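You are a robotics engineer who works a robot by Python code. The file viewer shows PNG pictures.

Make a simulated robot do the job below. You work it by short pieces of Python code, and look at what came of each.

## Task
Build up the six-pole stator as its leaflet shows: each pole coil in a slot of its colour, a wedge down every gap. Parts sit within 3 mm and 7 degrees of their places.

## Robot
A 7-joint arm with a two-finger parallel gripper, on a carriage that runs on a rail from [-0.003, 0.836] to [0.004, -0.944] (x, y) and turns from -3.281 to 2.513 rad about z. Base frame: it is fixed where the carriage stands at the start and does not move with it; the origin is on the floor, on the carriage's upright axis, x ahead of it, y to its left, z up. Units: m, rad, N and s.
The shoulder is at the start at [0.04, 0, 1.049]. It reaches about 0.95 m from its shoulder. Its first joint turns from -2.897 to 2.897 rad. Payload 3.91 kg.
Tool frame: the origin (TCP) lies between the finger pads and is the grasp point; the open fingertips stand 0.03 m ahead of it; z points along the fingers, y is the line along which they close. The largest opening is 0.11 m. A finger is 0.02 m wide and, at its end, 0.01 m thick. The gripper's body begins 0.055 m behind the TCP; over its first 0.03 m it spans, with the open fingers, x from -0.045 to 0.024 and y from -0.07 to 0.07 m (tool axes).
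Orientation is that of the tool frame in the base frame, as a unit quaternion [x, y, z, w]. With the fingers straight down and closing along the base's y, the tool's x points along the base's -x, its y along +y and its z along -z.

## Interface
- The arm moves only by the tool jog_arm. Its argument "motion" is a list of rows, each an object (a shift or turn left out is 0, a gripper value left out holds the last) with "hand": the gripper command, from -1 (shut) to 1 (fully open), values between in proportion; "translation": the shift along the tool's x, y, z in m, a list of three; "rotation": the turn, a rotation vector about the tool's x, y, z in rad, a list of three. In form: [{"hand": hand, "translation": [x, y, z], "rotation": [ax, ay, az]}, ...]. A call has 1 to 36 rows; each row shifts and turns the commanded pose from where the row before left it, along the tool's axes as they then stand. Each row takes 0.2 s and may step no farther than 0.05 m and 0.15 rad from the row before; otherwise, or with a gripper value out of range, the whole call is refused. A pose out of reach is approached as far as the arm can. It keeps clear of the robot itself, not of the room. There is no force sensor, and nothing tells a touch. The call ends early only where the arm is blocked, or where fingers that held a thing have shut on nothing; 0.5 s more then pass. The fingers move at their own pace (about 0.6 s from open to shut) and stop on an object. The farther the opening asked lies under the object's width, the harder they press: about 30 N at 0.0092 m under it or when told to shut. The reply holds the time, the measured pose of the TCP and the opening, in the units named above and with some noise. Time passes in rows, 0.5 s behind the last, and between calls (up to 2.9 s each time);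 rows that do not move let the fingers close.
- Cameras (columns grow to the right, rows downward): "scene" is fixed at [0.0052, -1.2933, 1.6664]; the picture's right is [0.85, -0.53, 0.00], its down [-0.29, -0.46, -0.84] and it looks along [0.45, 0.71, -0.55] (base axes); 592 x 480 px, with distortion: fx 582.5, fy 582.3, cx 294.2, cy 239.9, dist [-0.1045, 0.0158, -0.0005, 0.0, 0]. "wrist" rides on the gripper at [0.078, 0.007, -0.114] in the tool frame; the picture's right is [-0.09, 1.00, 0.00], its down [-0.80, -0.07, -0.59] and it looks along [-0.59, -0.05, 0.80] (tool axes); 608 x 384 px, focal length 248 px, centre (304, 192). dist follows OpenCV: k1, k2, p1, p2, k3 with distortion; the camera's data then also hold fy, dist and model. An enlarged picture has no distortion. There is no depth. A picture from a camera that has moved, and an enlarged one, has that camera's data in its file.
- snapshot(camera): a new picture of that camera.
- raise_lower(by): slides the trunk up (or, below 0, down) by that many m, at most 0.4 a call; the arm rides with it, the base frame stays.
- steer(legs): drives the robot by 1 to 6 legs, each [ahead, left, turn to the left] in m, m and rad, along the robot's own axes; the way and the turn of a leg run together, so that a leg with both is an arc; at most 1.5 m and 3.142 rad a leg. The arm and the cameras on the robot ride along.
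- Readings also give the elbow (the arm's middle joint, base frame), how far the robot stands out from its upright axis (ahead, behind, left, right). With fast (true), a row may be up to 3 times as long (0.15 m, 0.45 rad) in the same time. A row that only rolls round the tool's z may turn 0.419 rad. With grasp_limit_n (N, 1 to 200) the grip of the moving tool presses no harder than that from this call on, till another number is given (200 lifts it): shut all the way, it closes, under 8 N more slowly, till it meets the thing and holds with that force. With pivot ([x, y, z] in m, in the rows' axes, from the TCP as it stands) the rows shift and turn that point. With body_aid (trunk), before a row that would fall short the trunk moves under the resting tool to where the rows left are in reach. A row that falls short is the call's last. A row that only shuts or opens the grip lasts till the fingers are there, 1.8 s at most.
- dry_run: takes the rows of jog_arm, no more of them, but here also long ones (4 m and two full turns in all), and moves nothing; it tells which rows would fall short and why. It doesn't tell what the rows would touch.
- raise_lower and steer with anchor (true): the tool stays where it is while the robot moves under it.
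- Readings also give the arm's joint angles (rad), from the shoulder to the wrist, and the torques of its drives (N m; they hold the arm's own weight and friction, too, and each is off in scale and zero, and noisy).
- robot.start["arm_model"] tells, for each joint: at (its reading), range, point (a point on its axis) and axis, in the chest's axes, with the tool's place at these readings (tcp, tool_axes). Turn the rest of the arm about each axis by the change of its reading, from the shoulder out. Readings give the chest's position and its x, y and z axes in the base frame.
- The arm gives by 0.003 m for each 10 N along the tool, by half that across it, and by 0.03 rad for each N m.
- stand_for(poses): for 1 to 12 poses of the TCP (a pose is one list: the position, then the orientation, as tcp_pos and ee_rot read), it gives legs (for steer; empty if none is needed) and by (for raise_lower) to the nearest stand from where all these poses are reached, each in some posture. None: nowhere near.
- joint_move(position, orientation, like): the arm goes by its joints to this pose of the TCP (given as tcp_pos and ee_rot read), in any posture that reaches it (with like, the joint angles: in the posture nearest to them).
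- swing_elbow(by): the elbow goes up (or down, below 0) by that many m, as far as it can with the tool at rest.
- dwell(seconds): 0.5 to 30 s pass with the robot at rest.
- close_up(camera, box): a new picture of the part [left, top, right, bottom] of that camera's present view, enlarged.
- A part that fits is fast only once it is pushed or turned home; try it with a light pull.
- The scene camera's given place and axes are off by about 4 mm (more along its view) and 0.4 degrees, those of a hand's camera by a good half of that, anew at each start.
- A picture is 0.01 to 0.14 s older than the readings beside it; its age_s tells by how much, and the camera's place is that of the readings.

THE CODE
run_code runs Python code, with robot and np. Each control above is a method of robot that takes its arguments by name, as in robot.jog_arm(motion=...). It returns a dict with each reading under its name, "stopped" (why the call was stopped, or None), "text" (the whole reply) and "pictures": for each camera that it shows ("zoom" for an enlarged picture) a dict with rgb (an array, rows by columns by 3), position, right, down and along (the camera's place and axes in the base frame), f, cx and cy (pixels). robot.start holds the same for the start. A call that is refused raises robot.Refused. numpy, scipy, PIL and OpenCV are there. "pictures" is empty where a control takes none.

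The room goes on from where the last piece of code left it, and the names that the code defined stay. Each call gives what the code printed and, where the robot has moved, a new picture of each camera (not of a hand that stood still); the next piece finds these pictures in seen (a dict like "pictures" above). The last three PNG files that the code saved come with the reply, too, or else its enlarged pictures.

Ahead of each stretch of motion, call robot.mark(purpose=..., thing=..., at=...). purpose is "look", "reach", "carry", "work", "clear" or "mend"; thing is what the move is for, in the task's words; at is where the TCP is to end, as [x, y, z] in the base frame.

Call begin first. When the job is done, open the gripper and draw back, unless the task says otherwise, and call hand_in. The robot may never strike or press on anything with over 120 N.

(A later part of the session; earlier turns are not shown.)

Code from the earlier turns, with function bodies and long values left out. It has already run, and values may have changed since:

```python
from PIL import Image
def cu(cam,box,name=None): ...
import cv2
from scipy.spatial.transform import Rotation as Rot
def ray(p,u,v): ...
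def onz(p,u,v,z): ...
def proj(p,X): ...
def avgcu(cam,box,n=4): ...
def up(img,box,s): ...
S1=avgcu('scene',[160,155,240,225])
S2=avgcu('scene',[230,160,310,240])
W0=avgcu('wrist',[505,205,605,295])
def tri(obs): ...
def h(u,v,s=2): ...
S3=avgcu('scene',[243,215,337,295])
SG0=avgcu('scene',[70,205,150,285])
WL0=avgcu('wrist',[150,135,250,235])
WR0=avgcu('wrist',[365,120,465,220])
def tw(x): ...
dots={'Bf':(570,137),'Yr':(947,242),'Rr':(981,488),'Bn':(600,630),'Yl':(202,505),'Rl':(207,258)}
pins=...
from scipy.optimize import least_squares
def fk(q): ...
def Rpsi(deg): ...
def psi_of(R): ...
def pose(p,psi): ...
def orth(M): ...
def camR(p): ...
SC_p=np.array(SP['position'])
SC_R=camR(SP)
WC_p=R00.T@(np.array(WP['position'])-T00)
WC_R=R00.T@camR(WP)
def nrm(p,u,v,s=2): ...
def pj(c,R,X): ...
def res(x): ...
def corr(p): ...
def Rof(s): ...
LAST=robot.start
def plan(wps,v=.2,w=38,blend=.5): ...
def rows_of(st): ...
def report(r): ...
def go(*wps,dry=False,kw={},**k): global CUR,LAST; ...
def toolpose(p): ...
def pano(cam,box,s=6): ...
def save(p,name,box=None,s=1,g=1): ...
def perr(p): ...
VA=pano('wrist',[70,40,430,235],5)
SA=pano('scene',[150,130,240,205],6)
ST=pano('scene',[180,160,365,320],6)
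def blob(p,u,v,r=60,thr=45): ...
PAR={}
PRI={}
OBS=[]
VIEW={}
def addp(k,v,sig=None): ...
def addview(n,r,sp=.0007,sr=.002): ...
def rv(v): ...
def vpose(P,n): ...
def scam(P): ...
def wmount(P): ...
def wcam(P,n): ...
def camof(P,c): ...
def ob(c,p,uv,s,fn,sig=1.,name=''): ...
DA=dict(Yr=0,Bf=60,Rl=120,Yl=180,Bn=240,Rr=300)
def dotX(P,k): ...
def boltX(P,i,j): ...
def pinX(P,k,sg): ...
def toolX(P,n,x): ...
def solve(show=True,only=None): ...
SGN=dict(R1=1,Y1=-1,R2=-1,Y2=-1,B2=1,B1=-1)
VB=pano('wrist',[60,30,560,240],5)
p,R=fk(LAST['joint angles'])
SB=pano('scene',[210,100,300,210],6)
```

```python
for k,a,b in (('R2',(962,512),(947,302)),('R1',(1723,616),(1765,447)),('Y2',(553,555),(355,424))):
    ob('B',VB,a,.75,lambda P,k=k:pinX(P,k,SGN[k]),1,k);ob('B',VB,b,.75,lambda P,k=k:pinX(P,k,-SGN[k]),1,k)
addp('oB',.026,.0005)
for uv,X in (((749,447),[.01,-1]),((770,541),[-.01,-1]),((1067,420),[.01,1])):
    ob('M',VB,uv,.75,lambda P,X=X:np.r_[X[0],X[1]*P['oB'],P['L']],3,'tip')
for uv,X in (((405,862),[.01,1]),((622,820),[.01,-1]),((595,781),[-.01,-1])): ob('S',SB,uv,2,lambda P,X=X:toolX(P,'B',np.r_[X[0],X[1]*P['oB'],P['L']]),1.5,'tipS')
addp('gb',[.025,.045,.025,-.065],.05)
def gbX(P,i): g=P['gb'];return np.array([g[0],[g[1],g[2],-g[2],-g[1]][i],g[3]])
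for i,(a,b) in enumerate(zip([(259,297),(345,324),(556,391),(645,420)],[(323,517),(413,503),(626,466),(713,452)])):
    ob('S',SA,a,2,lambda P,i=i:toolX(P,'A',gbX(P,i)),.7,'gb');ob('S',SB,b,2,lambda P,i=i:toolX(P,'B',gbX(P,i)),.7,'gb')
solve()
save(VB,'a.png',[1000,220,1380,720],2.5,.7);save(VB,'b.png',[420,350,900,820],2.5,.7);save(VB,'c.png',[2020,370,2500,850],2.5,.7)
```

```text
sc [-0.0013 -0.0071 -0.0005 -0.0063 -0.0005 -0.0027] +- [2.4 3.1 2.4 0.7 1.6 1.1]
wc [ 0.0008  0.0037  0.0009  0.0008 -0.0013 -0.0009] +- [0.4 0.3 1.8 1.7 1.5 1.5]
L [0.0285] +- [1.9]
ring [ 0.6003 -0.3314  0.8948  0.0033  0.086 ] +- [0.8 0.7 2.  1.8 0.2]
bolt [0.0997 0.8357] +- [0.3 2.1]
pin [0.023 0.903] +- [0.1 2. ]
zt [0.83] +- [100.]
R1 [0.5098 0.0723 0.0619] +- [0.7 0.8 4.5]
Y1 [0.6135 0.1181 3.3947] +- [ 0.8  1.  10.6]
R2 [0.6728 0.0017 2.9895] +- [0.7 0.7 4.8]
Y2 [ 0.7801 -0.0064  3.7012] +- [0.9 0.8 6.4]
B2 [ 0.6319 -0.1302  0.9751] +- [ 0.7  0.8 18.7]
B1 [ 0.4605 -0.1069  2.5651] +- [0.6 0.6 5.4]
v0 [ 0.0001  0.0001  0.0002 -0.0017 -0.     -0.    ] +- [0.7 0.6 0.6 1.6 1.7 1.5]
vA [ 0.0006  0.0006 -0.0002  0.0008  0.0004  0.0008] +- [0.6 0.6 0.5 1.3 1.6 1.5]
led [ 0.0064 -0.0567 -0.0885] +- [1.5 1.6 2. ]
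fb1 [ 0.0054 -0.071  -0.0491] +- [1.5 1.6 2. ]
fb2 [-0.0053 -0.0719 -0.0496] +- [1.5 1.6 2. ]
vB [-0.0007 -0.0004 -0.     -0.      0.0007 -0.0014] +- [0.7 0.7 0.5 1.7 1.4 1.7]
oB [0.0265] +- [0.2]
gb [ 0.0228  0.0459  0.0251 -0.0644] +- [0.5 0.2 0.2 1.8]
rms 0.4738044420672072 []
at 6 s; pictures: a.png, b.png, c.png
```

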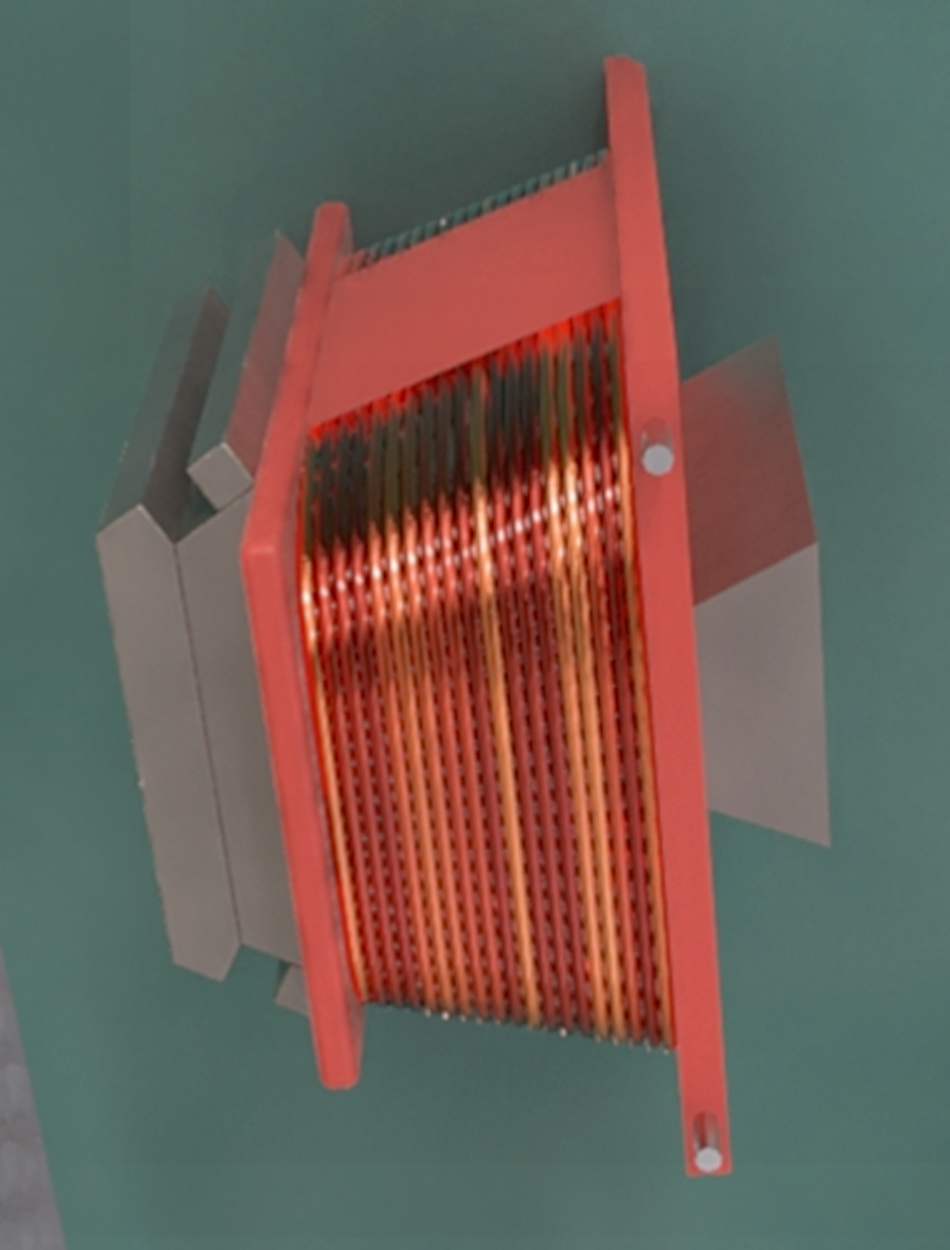

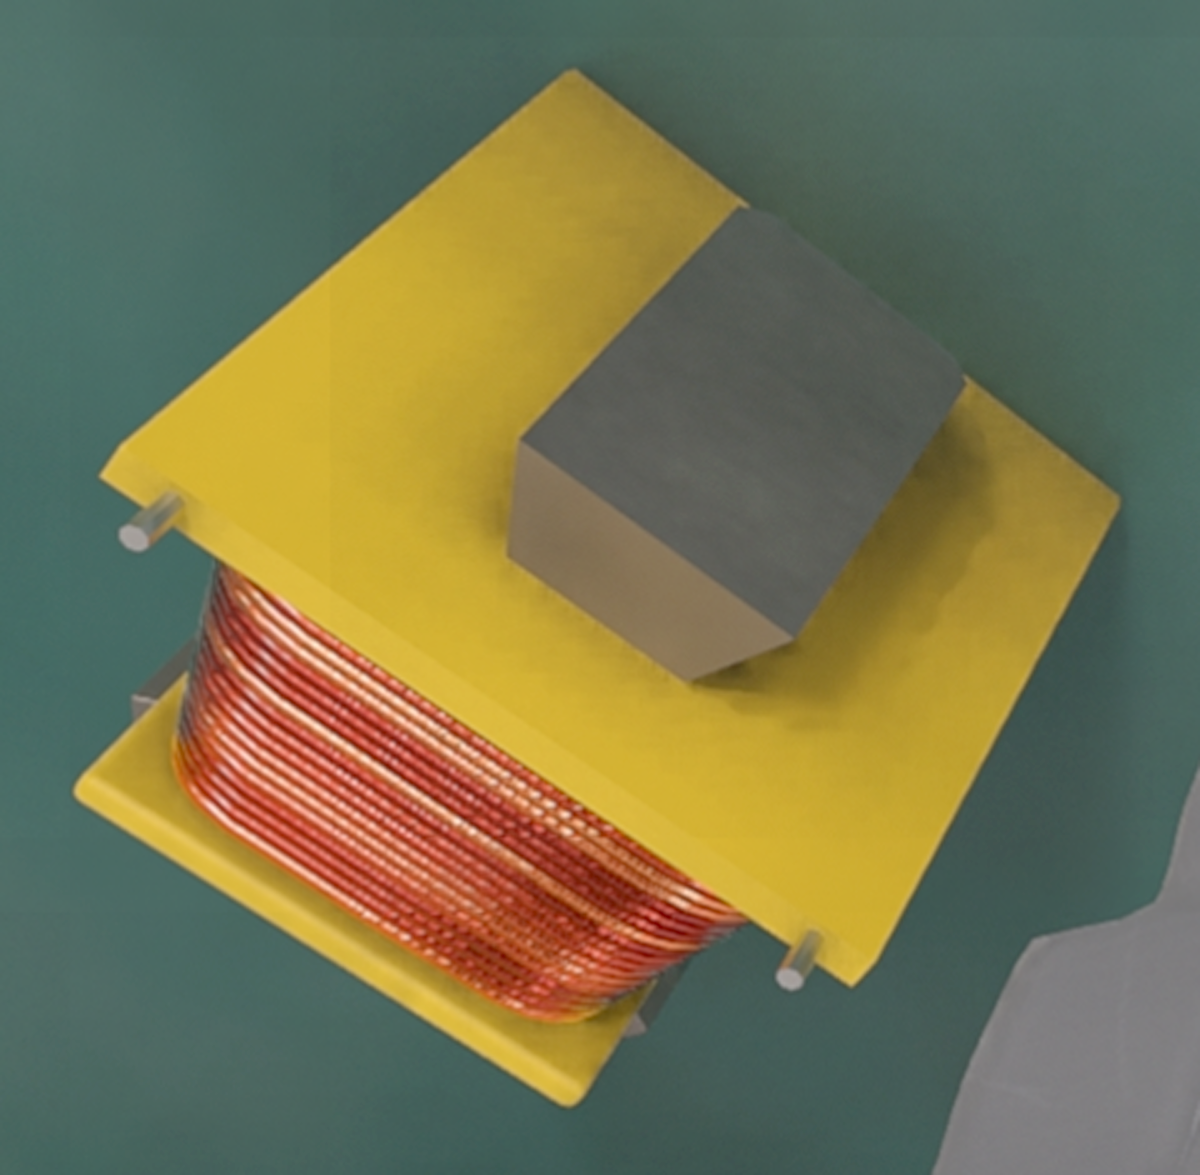

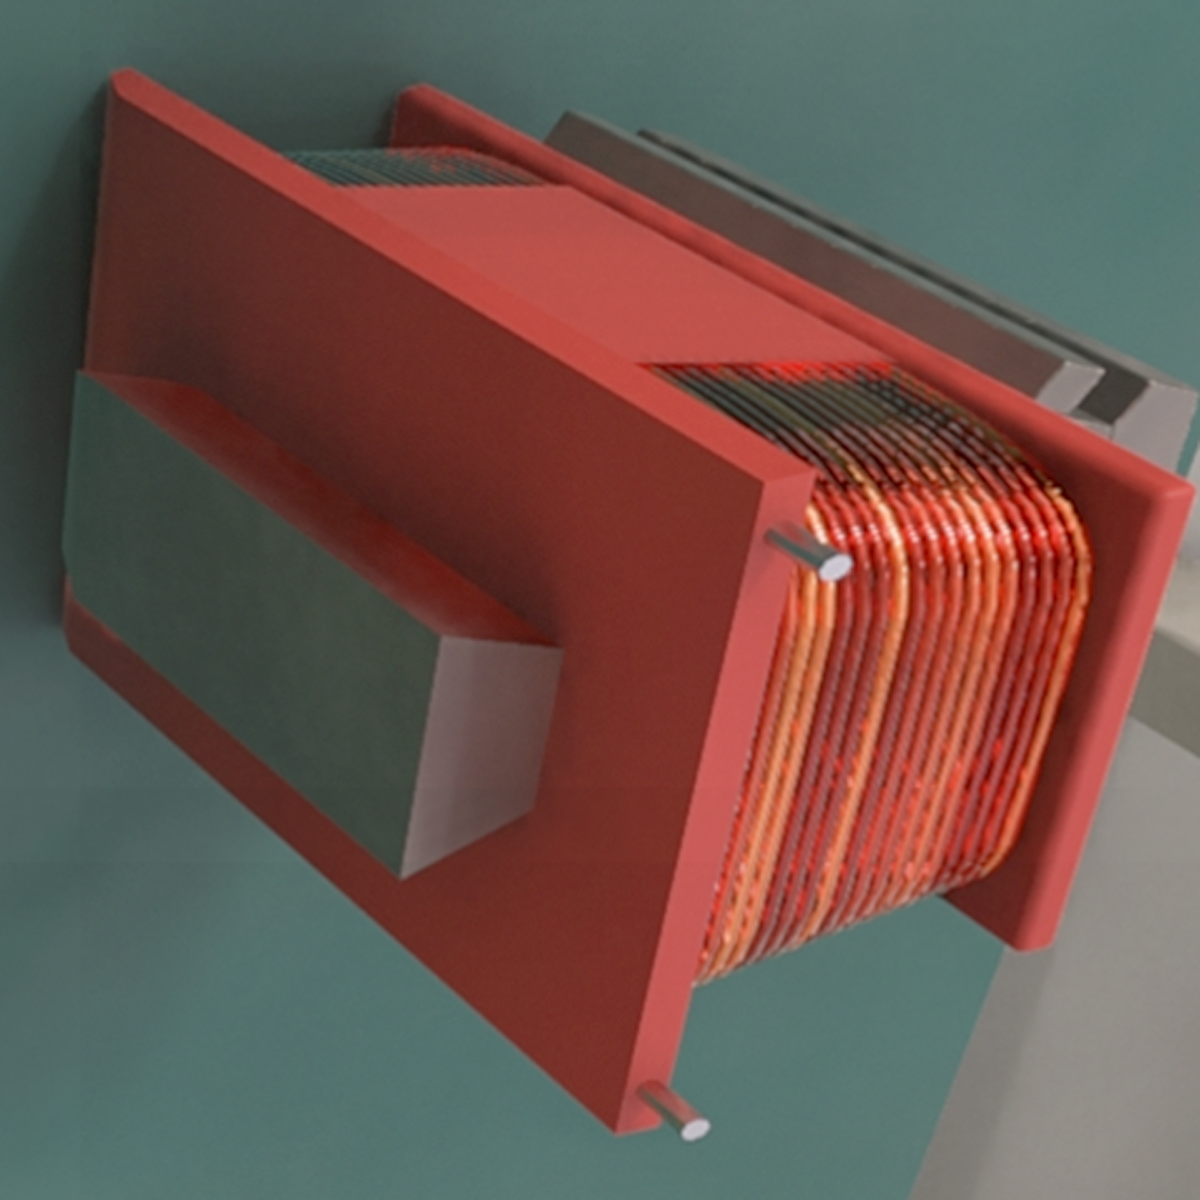

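```python
addp('g',[.076,.026,.003,.062,.0067,.010,.008])  # H Wo tf z1 dn dw dd
def cX(P,k,r,t,z):
    c=P[k];r=r+P['g'][2]/2;return np.array([c[0]+np.cos(c[2])*r-np.sin(c[2])*t,c[1]+np.sin(c[2])*r+np.cos(c[2])*t,P['zt'][0]+z])
def cr(o,uv,s=2.5): return (o[0]+(uv[0]+.5)/s-.5,o[1]+(uv[1]+.5)/s-.5)
F=dict(dw=lambda g,s:(g[6],s*g[5],g[3]),dn=lambda g,s:(0,s*g[4],g[3]),ot=lambda g,s:(0,s*g[1],g[0]),ob=lambda g,s:(0,s*g[1],0),it=lambda g,s:(-g[2],s*g[1],g[0]))
for k,o,L_ in (('R2',(1000,220),[('dw',1,(817,541)),('dw',-1,(830,845)),('ot',-1,(731,1173)),('it',-1,(686,1175))]),
  ('Y2',(420,350),[('dw',1,(520,440)),('dw',-1,(795,637)),('dn',1,(508,555)),('dn',-1,(690,682)),('ot',1,(122,447)),('ot',-1,(880,960)),('ob',1,(574,64)),('ob',-1,(1125,498)),('it',1,(99,475)),('it',-1,(854,987))]),
  ('R1',(2020,370),[('dw',-1,(441,636)),('dw',1,(401,879)),('dn',-1,(562,649)),('dn',1,(532,809)),('ot',-1,(764,483)),('it',-1,(816,469)),('ot',1,(617,1134))])):
    for f_,s_,uv in L_: ob('B',VB,cr(o,uv),1,lambda P,k=k,f_=f_,s_=s_:cX(P,k,*F[f_](P['g'],s_)),.7,k+f_)
for k,p,L_ in (('Y2',S2,[('dw',-1,(694,217)),('dw',1,(773,234)),('ot',-1,(650,134)),('ot',1,(851,179)),('ob',-1,(655,416)),('ob',1,(852,464))]),('Y1',S1,[('dw',-1,(701,271)),('dw',1,(763,301)),('ot',-1,(677,175)),('ob',1,(866,572))])):
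    for f_,s_,uv in L_: ob('S',p,uv,2,lambda P,k=k,f_=f_,s_=s_:cX(P,k,*F[f_](P['g'],s_)),.8,k+f_)
solve()
def withcam(p,c):
    pos,R=camof(PAR,c) if isinstance(c,str) else c
    q=dict(p);q.update(position=pos,right=R[:,0],down=R[:,1],along=R[:,2]);return q
def loc(k,X):
    c=PAR[k];return (rv([0,0,-c[2]])@(X-cX(PAR,k,0,0,0)))*1e3
q=withcam(VB,'B');g=PAR['g']
for uv in [(97,537),(174,961),(141,505),(222,980),(177,543),(240,943),(187,472),(277,999),(224,443),(252,481),(217,509),(288,965)]:
    print(uv,loc('R2',onz(q,*cr((1000,220),uv),PAR['zt'][0]+g[3])))
for uv in [(242,545),(275,543),(322,1088),(357,1086)]:
    print(uv,loc('R2',onz(q,*cr((1000,220),uv),PAR['zt'][0]+g[0])))
```

```text
sc [-0.0004 -0.0077 -0.0008 -0.0061 -0.0013 -0.0027] +- [2.4 3.1 2.4 0.7 1.5 1.1]
wc [ 0.0009  0.0035  0.0007  0.0011 -0.0006 -0.0005] +- [0.4 0.3 1.8 1.5 1.4 1.5]
L [0.0285] +- [1.9]
ring [ 0.6004 -0.3314  0.8948  0.0036  0.086 ] +- [0.8 0.7 2.  1.8 0.2]
bolt [0.0997 0.8357] +- [0.3 2.1]
pin [0.023 0.903] +- [0.1 2. ]
zt [0.8218] +- [2.1]
R1 [0.5096 0.0725 0.0643] +- [0.7 0.8 3. ]
Y1 [0.6135 0.1183 3.3923] +- [0.8 0.9 7.6]
R2 [0.6729 0.0017 2.9883] +- [0.7 0.7 3.4]
Y2 [ 0.7801 -0.0065  3.6948] +- [0.9 0.8 3.1]
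B2 [ 0.6318 -0.1302  0.9746] +- [ 0.7  0.8 18.6]
B1 [ 0.4604 -0.107   2.5656] +- [0.6 0.6 5.4]
v0 [ 0.      0.0001  0.0002 -0.002   0.0001  0.    ] +- [0.7 0.6 0.6 1.6 1.7 1.5]
vA [ 0.0006  0.0006 -0.0002  0.0003  0.      0.0011] +- [0.6 0.6 0.5 1.2 1.5 1.5]
led [ 0.0061 -0.0567 -0.0883] +- [1.5 1.6 2. ]
fb1 [ 0.005  -0.071  -0.0488] +- [1.5 1.6 2. ]
fb2 [-0.0057 -0.0718 -0.0493] +- [1.5 1.6 2. ]
vB [-0.0007 -0.0005  0.0001 -0.      0.0013 -0.0019] +- [0.7 0.7 0.5 1.5 1.3 1.6]
oB [0.0265] +- [0.2]
gb [ 0.0225  0.0459  0.0251 -0.0643] +- [0.5 0.2 0.2 1.8]
g [0.0764 0.0271 0.0029 0.0623 0.0069 0.0105 0.0083] +- [0.3 0.1 0.1 0.3 0.1 0.1 0.1]
rms 0.5782066176197602 []
(97, 537) [-37.3323  14.9368  62.2523]
(174, 961) [-37.2828 -15.0221  62.2523]
(141, 505) [-34.1981  16.7132  62.2523]
(222, 980) [-34.1922 -16.7732  62.2523]
(177, 543) [-32.3245  14.09    62.2523]
(240, 943) [-32.5205 -14.078   62.2523]
(187, 472) [-30.9668  18.5188  62.2523]
(277, 999) [-30.5892 -18.5831  62.2523]
(224, 443) [-28.3737  20.1064  62.2523]
(252, 481) [-26.9815  17.5847  62.2523]
(217, 509) [-29.4499  16.0232  62.2523]
(288, 965) [-29.4546 -16.0468  62.2523]
(242, 545) [-26.3636  18.4422  76.3752]
(275, 543) [-24.4035  18.3839  76.3752]
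(322, 1088) [-26.5339 -18.1563  76.3752]
(357, 1086) [-24.2118 -18.2184  76.3752]
at 6 s; pictures: none, as the robot has not moved
```

```python
def grip_pt(k,hz=.0645): return cX(PAR,k,-.0134,0,hz+PAR['L'][0])
G=grip_pt('R2');print(G)
robot.mark(purpose='reach',thing='red pole coil',at=G.tolist())
r=go(dict(p=G+[.0007,0,.022],psi=261.2,o=.042,v=.08),dict(p=G+[.0007,0,0],v=.06),blend=.4)
V=pano('wrist',[230,80,390,230],6);save(V,'a.png',g=.8);perr(V)
S=pano('scene',[215,135,295,210],6);save(S,'b.png',s=2)
```

```text
[ 0.6847 -0.0002  0.9148]
t 7.0 stop None tcp [0.6852, -0.0003, 0.9153] err mm [-0.2 -0.1  0.5] rot err deg [-0.16  0.01 -0.12] open 0.0429
  q [-0.017, 0.866, -0.03, 1.225, 0.024, 1.052, -1.429] tau [0.0, -24.75, -0.11, -5.79, -0.22, -0.02, -0.2] chest [-0.0006, -0.0008, 1.0493]
pic pose [ 0.6805 -0.0006  0.9161] err mm [-4.8574 -0.4828  1.3871] rot [-0.0578 -0.0858  0.0231]
at 7 s; pictures: scene, wrist, a.png, b.png
```

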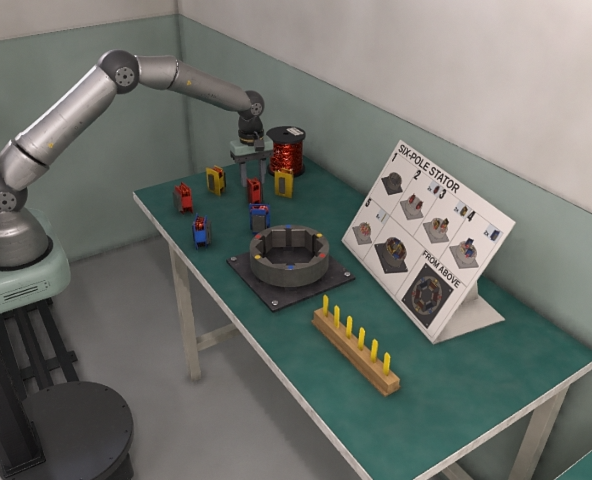

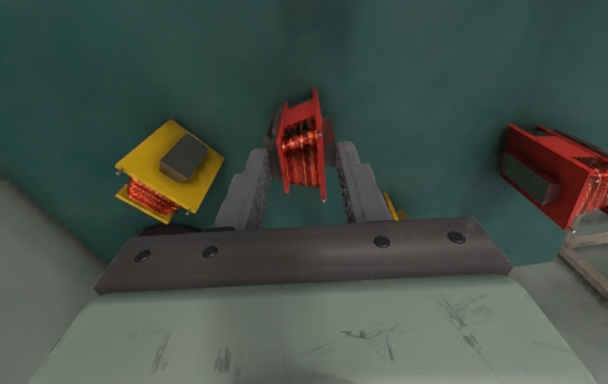

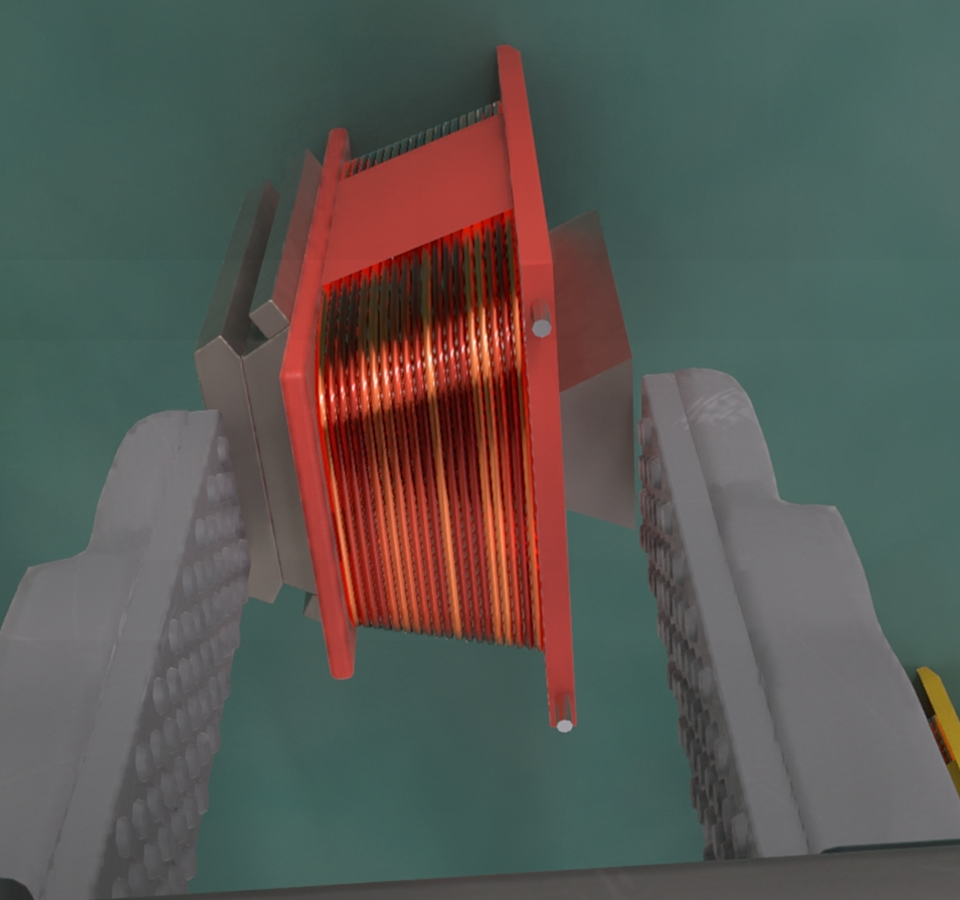

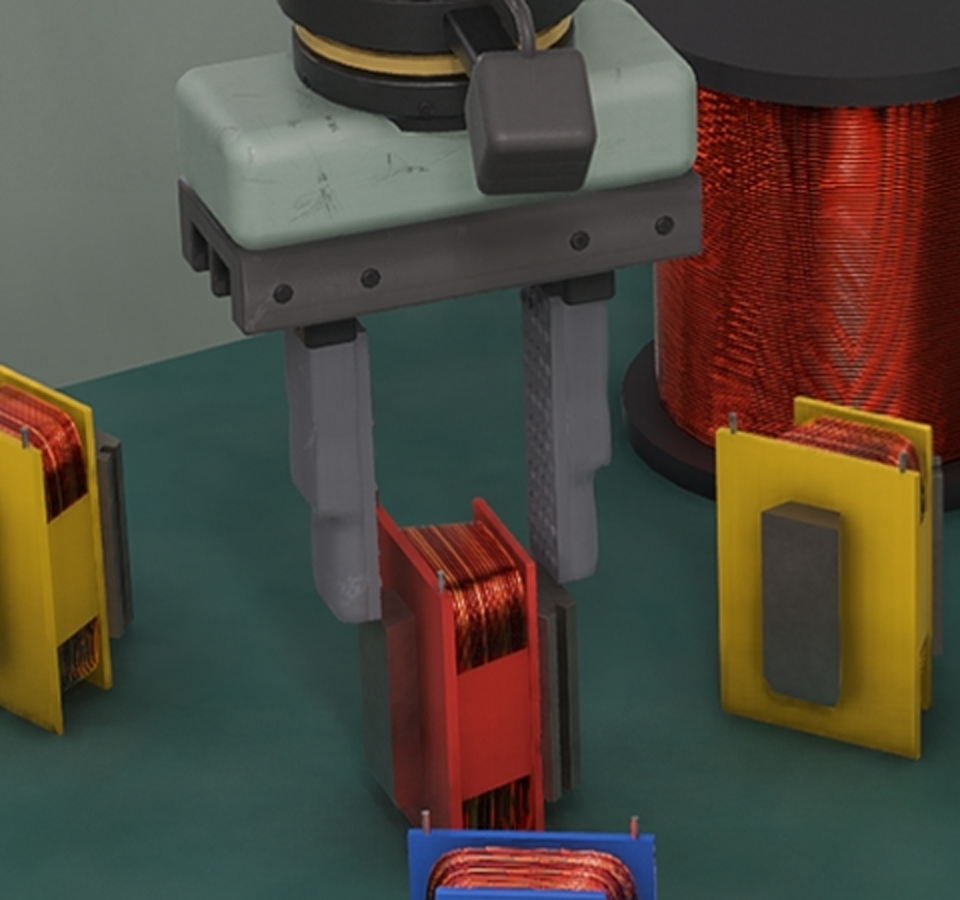

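```python
from scipy.spatial import ConvexHull
from scipy.ndimage import map_coordinates,gaussian_filter1d
def prism(poly,z0,z1): return np.array([[x,y,z] for z in(z0,z1) for x,y in poly],float)*1e-3
def pedges(poly,z0,z1,top=True,bot=True,vert=True,closed=True):
    E=[];n=len(poly)
    for i in range(n):
        a,b=poly[i],poly[(i+1)%n]
        if closed or i<n-1:
            if top:E.append([[*a,z1],[*b,z1]])
            if bot:E.append([[*a,z0],[*b,z0]])
        if vert:E.append([[*a,z0],[*a,z1]])
    return E
def rect(a,b,w): return [(a,-w),(b,-w),(b,w),(a,w)]
def mir(pl): return [(x,-y) for x,y in pl]
def mkmodel(solids,E,step=1.5):
    P=[];D=[];I=[]
    for j,(a,b) in enumerate(np.array(E,float).reshape(-1,2,3)):
        L=np.linalg.norm(b-a);n=max(1,int(round(L/step)))
        for i in range(n): P.append(a+(b-a)*(i+.5)/n);D.append((b-a)/L);I.append(j)
    return dict(P=np.array(P).reshape(-1,3)*1e-3,D=np.array(D).reshape(-1,3),I=np.array(I),planes=[np.unique(ConvexHull(s).equations.round(7),axis=0) for s in solids])
HC,Z0,Z1=76.3,14.1,62.2
of=rect(-2.9,0,27.1);inf_=rect(-26.8,-24.0,18.4)
dv=[(0,-6.9),(8.3,-10.5),(8.3,10.5),(0,6.9)]
sf=[(-32.4,14.1),(-34.2,16.75),(-37.3,15),(-37.3,-15),(-34.2,-16.75),(-32.4,-14.1)]
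sb=[(-32.4,14.1),(-32.4,-14.1),(-26.8,-17.6),(-26.8,17.6)]
lip=[(-29.45,16.03),(-30.85,18.55),(-28.37,20.1),(-26.95,17.6)]
wind=[(-24,-17.8),(-2.9,-24),(-2.9,24),(-24,17.8)]
COIL=mkmodel([prism(of,0,HC),prism(inf_,0,HC),prism(dv,Z0,Z1),prism(sf,Z0,Z1),prism(sb,Z0,Z1),prism(lip,Z0,Z1),prism(mir(lip),Z0,Z1),prism(wind,3,HC-3)],
  pedges(of,0,HC)+pedges(inf_,0,HC)+pedges(dv,Z0+4,Z1,bot=False)+pedges(sf,Z0,Z1,closed=False)+pedges(lip,Z0,Z1,closed=False)+pedges(mir(lip),Z0,Z1,closed=False))
def handmodel(o):
    L=PAR['L'][0]*1e3;o=o*500;S=[]
    for s in(1,-1):
        S+=[prism([(-11,s*(o-1)),(11,s*(o-1)),(11,s*(o+11)),(-11,s*(o+11))],-55,L+1),prism([(-12,s*(o-1)),(12,s*(o-1)),(12,s*(o+16)),(-12,s*(o+16))],-55,L-20),prism([(-14,s*o),(14,s*o),(14,s*(o+18)),(-14,s*(o+18))],-60,-43)]
    S.append(prism(rect(-25,25,57.5),-95,-54))
    return mkmodel(S,[])
def hidden(X,occ):
    # X in camera frame; occ: list of (model,R,t) model->camera
    hid=np.zeros(len(X),bool)
    for m,R,t in occ:
        o=-R.T@t;Y=(X-t)@R;d=Y-o
        for pl in m['planes']:
            num=-(pl[:,:3]@o+pl[:,3]+4e-5);den=d@pl[:,:3].T
            with np.errstate(divide='ignore',invalid='ignore'): s=num/den
            t0=np.where(den<0,s,-np.inf).max(1);t1=np.where(den>=0,s,np.inf).min(1)
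            hid|=(np.maximum(t0,0)<np.minimum(t1,1))
    return hid
def pix(p,X): return X[:,:2]/X[:,2:]*p['f']+[p['cx'],p['cy']]
def measure(p,m,R,t,occ,k,thr=2.):
    if 'F' not in p: p['F']=(255*(p['rgb']/255.)**.7).astype(np.float32)
    X=m['P']@R.T+t;uv=pix(p,X);tg=pix(p,X+m['D']@R.T*1e-4)-uv;ln=np.linalg.norm(tg,axis=1);tg/=ln[:,None];n=tg[:,::-1]*[1,-1]
    Hh,W=p['rgb'].shape[:2]
    ok=(X[:,2]>.02)&(uv[:,0]>k+6)&(uv[:,0]<W-k-6)&(uv[:,1]>k+6)&(uv[:,1]<Hh-k-6)
    ok[ok]=~hidden(X[ok],occ);ix=np.where(ok)[0]
    if len(ix)==0: return ix,np.zeros((0,2)),np.zeros((0,2)),np.zeros(0)
    s=np.arange(-k-2,k+2.01,.5)
    g=uv[ix,None,None]+n[ix,None,None]*s[None,:,None,None]+tg[ix,None,None]*np.array([-2,-1,0,1,2])[None,None,:,None]
    g=g.reshape(len(ix),-1,2).astype(np.float32)
    pr=cv2.remap(p['F'],g[...,0],g[...,1],cv2.INTER_LINEAR).reshape(len(ix),len(s),5,3).mean(2)
    gm=np.linalg.norm(gaussian_filter1d(pr,1.4,axis=1,order=1,mode='nearest'),axis=2)*2
    pk=np.zeros_like(gm);pk[:,1:-1]=np.where((gm[:,1:-1]>=gm[:,:-2])&(gm[:,1:-1]>gm[:,2:])&(gm[:,1:-1]>thr),gm[:,1:-1],0);pk[:,np.abs(s)>k]=0
    j=(np.sqrt(pk)*np.exp(-.5*(s/(.7*k))**2)).argmax(1);r=np.arange(len(ix));good=pk[r,j]>0;j=np.clip(j,1,len(s)-2)
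    a,b,c=gm[r,j-1],gm[r,j],gm[r,j+1];off=s[j]+.5*np.clip(.5*(a-c)/(a-2*b+c-1e-9),-1,1)
    w=np.clip(b/8,.3,1)*np.sqrt(np.clip(ln[ix]/(1e-4*p['f']/X[ix,2]),.1,1))
    return ix[good],(uv[ix]+n[ix]*off[:,None])[good],n[ix][good],w[good]
def efit(scene,x0,extra=lambda x:np.zeros(0),ks=(10,6,4,2.5,2),sig=1.):
    # scene(x) -> list of (picture,[(model,R,t)...]) in camera frames
    x=np.array(x0,float)
    for k in ks:
        M=[[measure(p,m,R,t,objs,max(1.5,k*p.get('ks',1))) if len(m['P']) else None for m,R,t in objs] for p,objs in scene(x)]
        def f(x,parts=False):
            r=[]
            for (p,objs),ms in zip(scene(x),M):
                for (m,R,t),e in zip(objs,ms):
                    if e is not None and len(e[0]):
                        d=((pix(p,m['P'][e[0]]@R.T+t)-e[1])*e[2]).sum(1);c=max(.4,k*p.get('ks',1)/4)
                        r.append(d if parts else np.sign(d)*c*np.sqrt(np.log1p((d/c)**2))*e[3]/sig)
            return r if parts else np.concatenate(r+[extra(x)])
        s=least_squares(f,x,x_scale=1e-3,diff_step=None,max_nfev=25);x=s.x
    sd=np.sqrt(np.diag(np.linalg.pinv(s.jac.T@s.jac)))
    return x,sd,[(len(d),round(float(np.median(np.abs(d))),2)) for d in f(x,True)]
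def draw(p,objs,name,s=1,box=None,g=.7,auto=None):
    im=(255*(p['rgb']/255.)**g).astype(np.uint8)
    if auto is not None:
        m,R,t=objs[auto];uv=pix(p,m['P']@R.T+t);box=[max(0,int(uv[:,0].min()-60)),max(0,int(uv[:,1].min()-60)),int(uv[:,0].max()+60),int(uv[:,1].max()+60)]
    if box is None: box=[0,0,im.shape[1],im.shape[0]]
    im=cv2.resize(im[box[1]:box[3],box[0]:box[2]],None,fx=s,fy=s,interpolation=cv2.INTER_CUBIC if s>=1 else cv2.INTER_AREA)
    for m,R,t in objs:
        if len(m['P']):
            X=m['P']@R.T+t;X=X[(X[:,2]>.02)&~hidden(X,objs)]
            for u,v in (pix(p,X)-box[:2]+.5)*s-.5:
                if abs(u)<1e4 and abs(v)<1e4: cv2.circle(im,(int(u*16),int(v*16)),16,(0,255,255),-1,cv2.LINE_AA,4)
    Image.fromarray(im).save(name)
def incam(c,objs): return [(m,c[1].T@R,c[1].T@(t-c[0])) for m,R,t in objs]
def coilpose(P,k): return rv([0,0,P[k][2]]),cX(P,k,0,0,0)
VC=pano('wrist',[100,70,605,240],5);SC_=S;addview('C',LAST)
T,R=VIEW['C'];Rc,tc=coilpose(PAR,'R2');R_,t_=R.T@Rc,R.T@(tc-T)
HM=handmodel(.043)
def sc(x): return [(VC,incam(wmount(PAR),[(COIL,rv(x[3:])@R_,t_+x[:3]),(HM,np.eye(3),np.zeros(3))]))]
x,sd,info=efit(sc,np.zeros(6));print(t_*1e3,x*1e3,sd*1e3,info)
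print('grip centre in tool',(rv(x[3:])@R_@[-.0134,0,.0622]+t_+x[:3])*1e3)
draw(*sc(x)[0],'a.png',2,auto=0)
```

```text
[-0.284  13.9756 93.5093] [ 0.8875 -1.0786  2.1269  1.3262 26.4984 -1.4547] [0.1625 0.0496 0.1316 0.7047 2.6906 0.9945] [(481, 0.53)]
grip centre in tool [-0.9212 -0.4331 33.4398]
at 7 s; pictures: a.png
```

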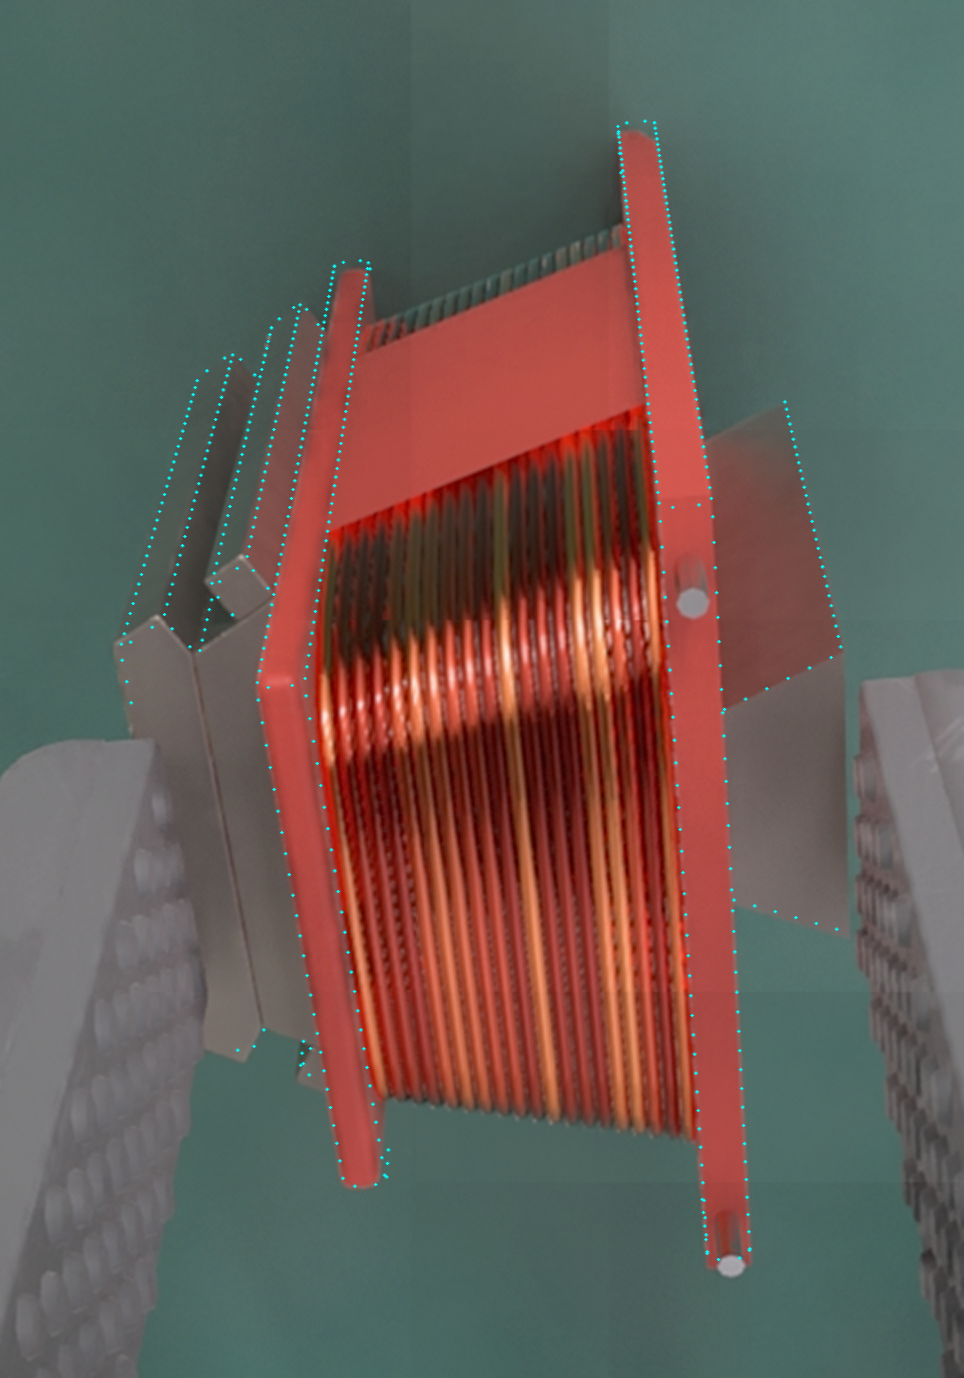

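```python
def circ(cx,cy,r,n): return [(cx+r*np.cos(a),cy+r*np.sin(a)) for a in np.arange(n)*2*np.pi/n]
def coil_geo(g):
    HC,Z0,Z1,Wo,tf,D,Di,Wi,dn,dw,dd,a1,b1,a2,b2,a3,b3,a4,b4,a5,b5,pt,pz,Hi=g*1e3
    of=rect(-tf,0,Wo);inf_=rect(-D,-Di,Wi);dv=[(0,-dn),(dd,-dw),(dd,dw),(0,dn)]
    sf=[(-a1,b1),(-a2,b2),(-a3,b3),(-a3,-b3),(-a2,-b2),(-a1,-b1)];sb=[(-a1,b1),(-a1,-b1),(-26.8,-17.6),(-26.8,17.6)]
    lip=[(-a4+1.5,b4-2.6),(-a4,b4),(-a5,b5),(-a5+1.4,b5-2.45)]
    S=[prism(of,0,HC),prism(inf_,HC-Hi,Hi),prism(dv,Z0,Z1),prism(sf,Z0,Z1),prism(sb,Z0,Z1),prism(lip,Z0,Z1),prism(mir(lip),Z0,Z1),prism(wind,3,HC-3)]
    E=pedges(of,4,HC,bot=False)+[[[-tf,-Wo,0],[-tf,Wo,0]],[[-tf,Wo,0],[-1.2,Wo,0]],[[-tf,-Wo,0],[-1.2,-Wo,0]]]+pedges(inf_,HC-Hi,Hi)+pedges(dv,Z0+4,Z1,bot=False)+pedges(sf,Z0,Z1,closed=False)+pedges(lip,Z0,Z1,closed=False)+pedges(mir(lip),Z0,Z1,closed=False)
    for s in(1,-1):
        c=circ(-tf/2,s*pt,.93,12);E+=pedges(c,HC,pz,bot=False,vert=False);S.append(prism(c,HC,pz))
    return S,E
def rot2(pl,deg): 
    a=np.radians(deg);return [(x*np.cos(a)-y*np.sin(a),x*np.sin(a)+y*np.cos(a)) for x,y in pl]
def ring_geo(g):
    Rd,rd,Ro,Hr,ap,ch,sn,sb_,sw,dz=g*1e3;S=[];E=[];t30=np.tan(np.pi/6);sl=(sw-sn)/(sb_-ap)
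    E+=pedges(circ(0,0,Ro,180),-Hr,0,vert=False)
    for i in range(6):
        a=60*i;E+=pedges(rot2(circ(Rd,0,rd,24),a),0,dz,bot=False,vert=False)
        S.append(prism(rot2([(sb_,-sw),(Ro*np.cos(.19),-Ro*np.sin(.19)),(Ro-.1,0),(Ro*np.cos(.19),Ro*np.sin(.19)),(sb_,sw)],a),-Hr,0))
        E+=pedges(rot2([(sb_,-sw+1),(sb_,sw-1)],a),-Hr,0,vert=False,closed=False)
        for m in(lambda x:x,mir):
            arc=[((Ro-.1)*np.cos(b),(Ro-.1)*np.sin(b)) for b in np.linspace(.19,np.pi/6,5)]
            S.append(np.r_[prism(rot2(m([(ap,sn),(sb_,sw)]+arc+[(ap,ap*t30)]),a),-Hr,-ch),prism(rot2(m([(ap+ch,sn+ch*sl),(sb_,sw)]+arc+[(ap+ch,(ap+ch)*t30)]),a),-ch,0)])
            E+=pedges(rot2(m([(ap+ch,sn+ch*sl),(ap+ch,ap*t30)]),a),0,0,bot=False,vert=False,closed=False)
            E+=pedges(rot2(m([(ap,sn),(ap,ap*t30)]),a),-Hr,-ch,closed=False)
            E+=pedges(rot2(m([(ap+ch,sn+ch*sl),(sb_,sw)]),a),0,0,bot=False,vert=False,closed=False)
    return S,E
class Geo:
    def __init__(s,fn,g,step=1.5):
        s.fn=fn;s.step=step;s.set(g)
    def set(s,g):
        s.g=np.array(g);S,E=s.fn(s.g);s.m=mkmodel(S,E,s.step);E=np.array(E,float);I=s.m['I']
        fr=(np.linalg.norm(s.m['P']*1e3-E[I,0],axis=1)/np.linalg.norm(E[I,1]-E[I,0],axis=1))[:,None];s.J=[]
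        for i in range(len(g)):
            d=np.zeros(len(g));d[i]=1e-5;dE=(np.array(s.fn(s.g+d)[1],float)-E)*1e-3/1e-5;s.J.append(dE[I,0]*(1-fr)+dE[I,1]*fr)
        s.J=np.array(s.J)
    def at(s,g): return {**s.m,'P':s.m['P']+np.tensordot(g-s.g,s.J,1)}
addp('cg',np.array([76.3,14.1,62.2,27.1,2.9,26.7,24.1,18.3,6.9,10.5,8.3,32.4,14.1,34.2,16.75,37.3,15,30.85,18.55,28.37,20.1,23,81.2,76.1])*1e-3,.0005)
addp('rg',np.array([86,6,94,48,70.5,1.2,7.5,79,11.2,.3])*1e-3,.001)
CG=Geo(coil_geo,PAR['cg']);RG=Geo(ring_geo,PAR['rg'],3)
def ringpose(P): return rv([0,0,P['ring'][3]]),P['ring'][:3]-[0,0,.0003]
COILS=['R1','R2','Y1','Y2','B1','B2']
draw(VA,incam(wcam(PAR,'A'),[(RG.m,*ringpose(PAR)),(CG.m,*coilpose(PAR,'B1')),(CG.m,*coilpose(PAR,'B2')),(handmodel(.11),*vpose(PAR,'A'))]),'a.png',1.6,box=[50,270,900,975])
draw(S3,incam(scam(PAR),[(RG.m,*ringpose(PAR)),(CG.m,*coilpose(PAR,'B2'))]),'b.png',2.5)
draw(VC,incam(wcam(PAR,'C'),[(CG.m,*coilpose(PAR,k)) for k in('R1','R2','Y2')]+[(HM,*vpose(PAR,'C'))]),'c.png',.78)
```

```text
Traceback (most recent call last):
  File "code19", line 44, in <module>
    draw(VA,incam(wcam(PAR,'A'),[(RG.m,*ringpose(PAR)),(CG.m,*coilpose(PAR,'B1')),(CG.m,*coilpose(PAR,'B2')),(handmodel(.11),*vpose(PAR,'A'))]),'a.png',1.6,box=[50,270,900,975])
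    ~~~~^^^^^^^^^^^^^^^^^^^^^^^^^^^^^^^^^^^^^^^^^^^^^^^^^^^^^^^^^^^^^^^^^^^^^^^^^^^^^^^^^^^^^^^^^^^^^^^^^^^^^^^^^^^^^^^^^^^^^^^^^^^^^^^^^^^^^^^^^^^^^^^^^^^^^^^^^^^^^^^^^^^^^^^^^
  File "code18", line 90, in draw
    X=m['P']@R.T+t;X=X[(X[:,2]>.02)&~hidden(X,objs)]
                                     ~~~~~~^^^^^^^^
  File "code18", line 41, in hidden
    o=-R.T@t;Y=(X-t)@R;d=Y-o
                ~^~
ValueError: operands could not be broadcast together with shapes (1404,3) (3,3)
at 7 s; pictures: none, as the robot has not moved
```

```python
draw(VA,incam(wcam(PAR,'A'),[(RG.m,*ringpose(PAR)),(CG.m,*coilpose(PAR,'B1')),(CG.m,*coilpose(PAR,'B2')),(handmodel(.11),*vpose(PAR,'A')[::-1])]),'a.png',1.6,box=[50,270,900,975])
draw(S3,incam(scam(PAR),[(RG.m,*ringpose(PAR)),(CG.m,*coilpose(PAR,'B2'))]),'b.png',2.5)
draw(VC,incam(wcam(PAR,'C'),[(CG.m,*coilpose(PAR,k)) for k in('R1','R2','Y2')]+[(HM,*vpose(PAR,'C')[::-1])]),'c.png',.78)
```

```text
at 7 s; pictures: a.png, b.png, c.png
```

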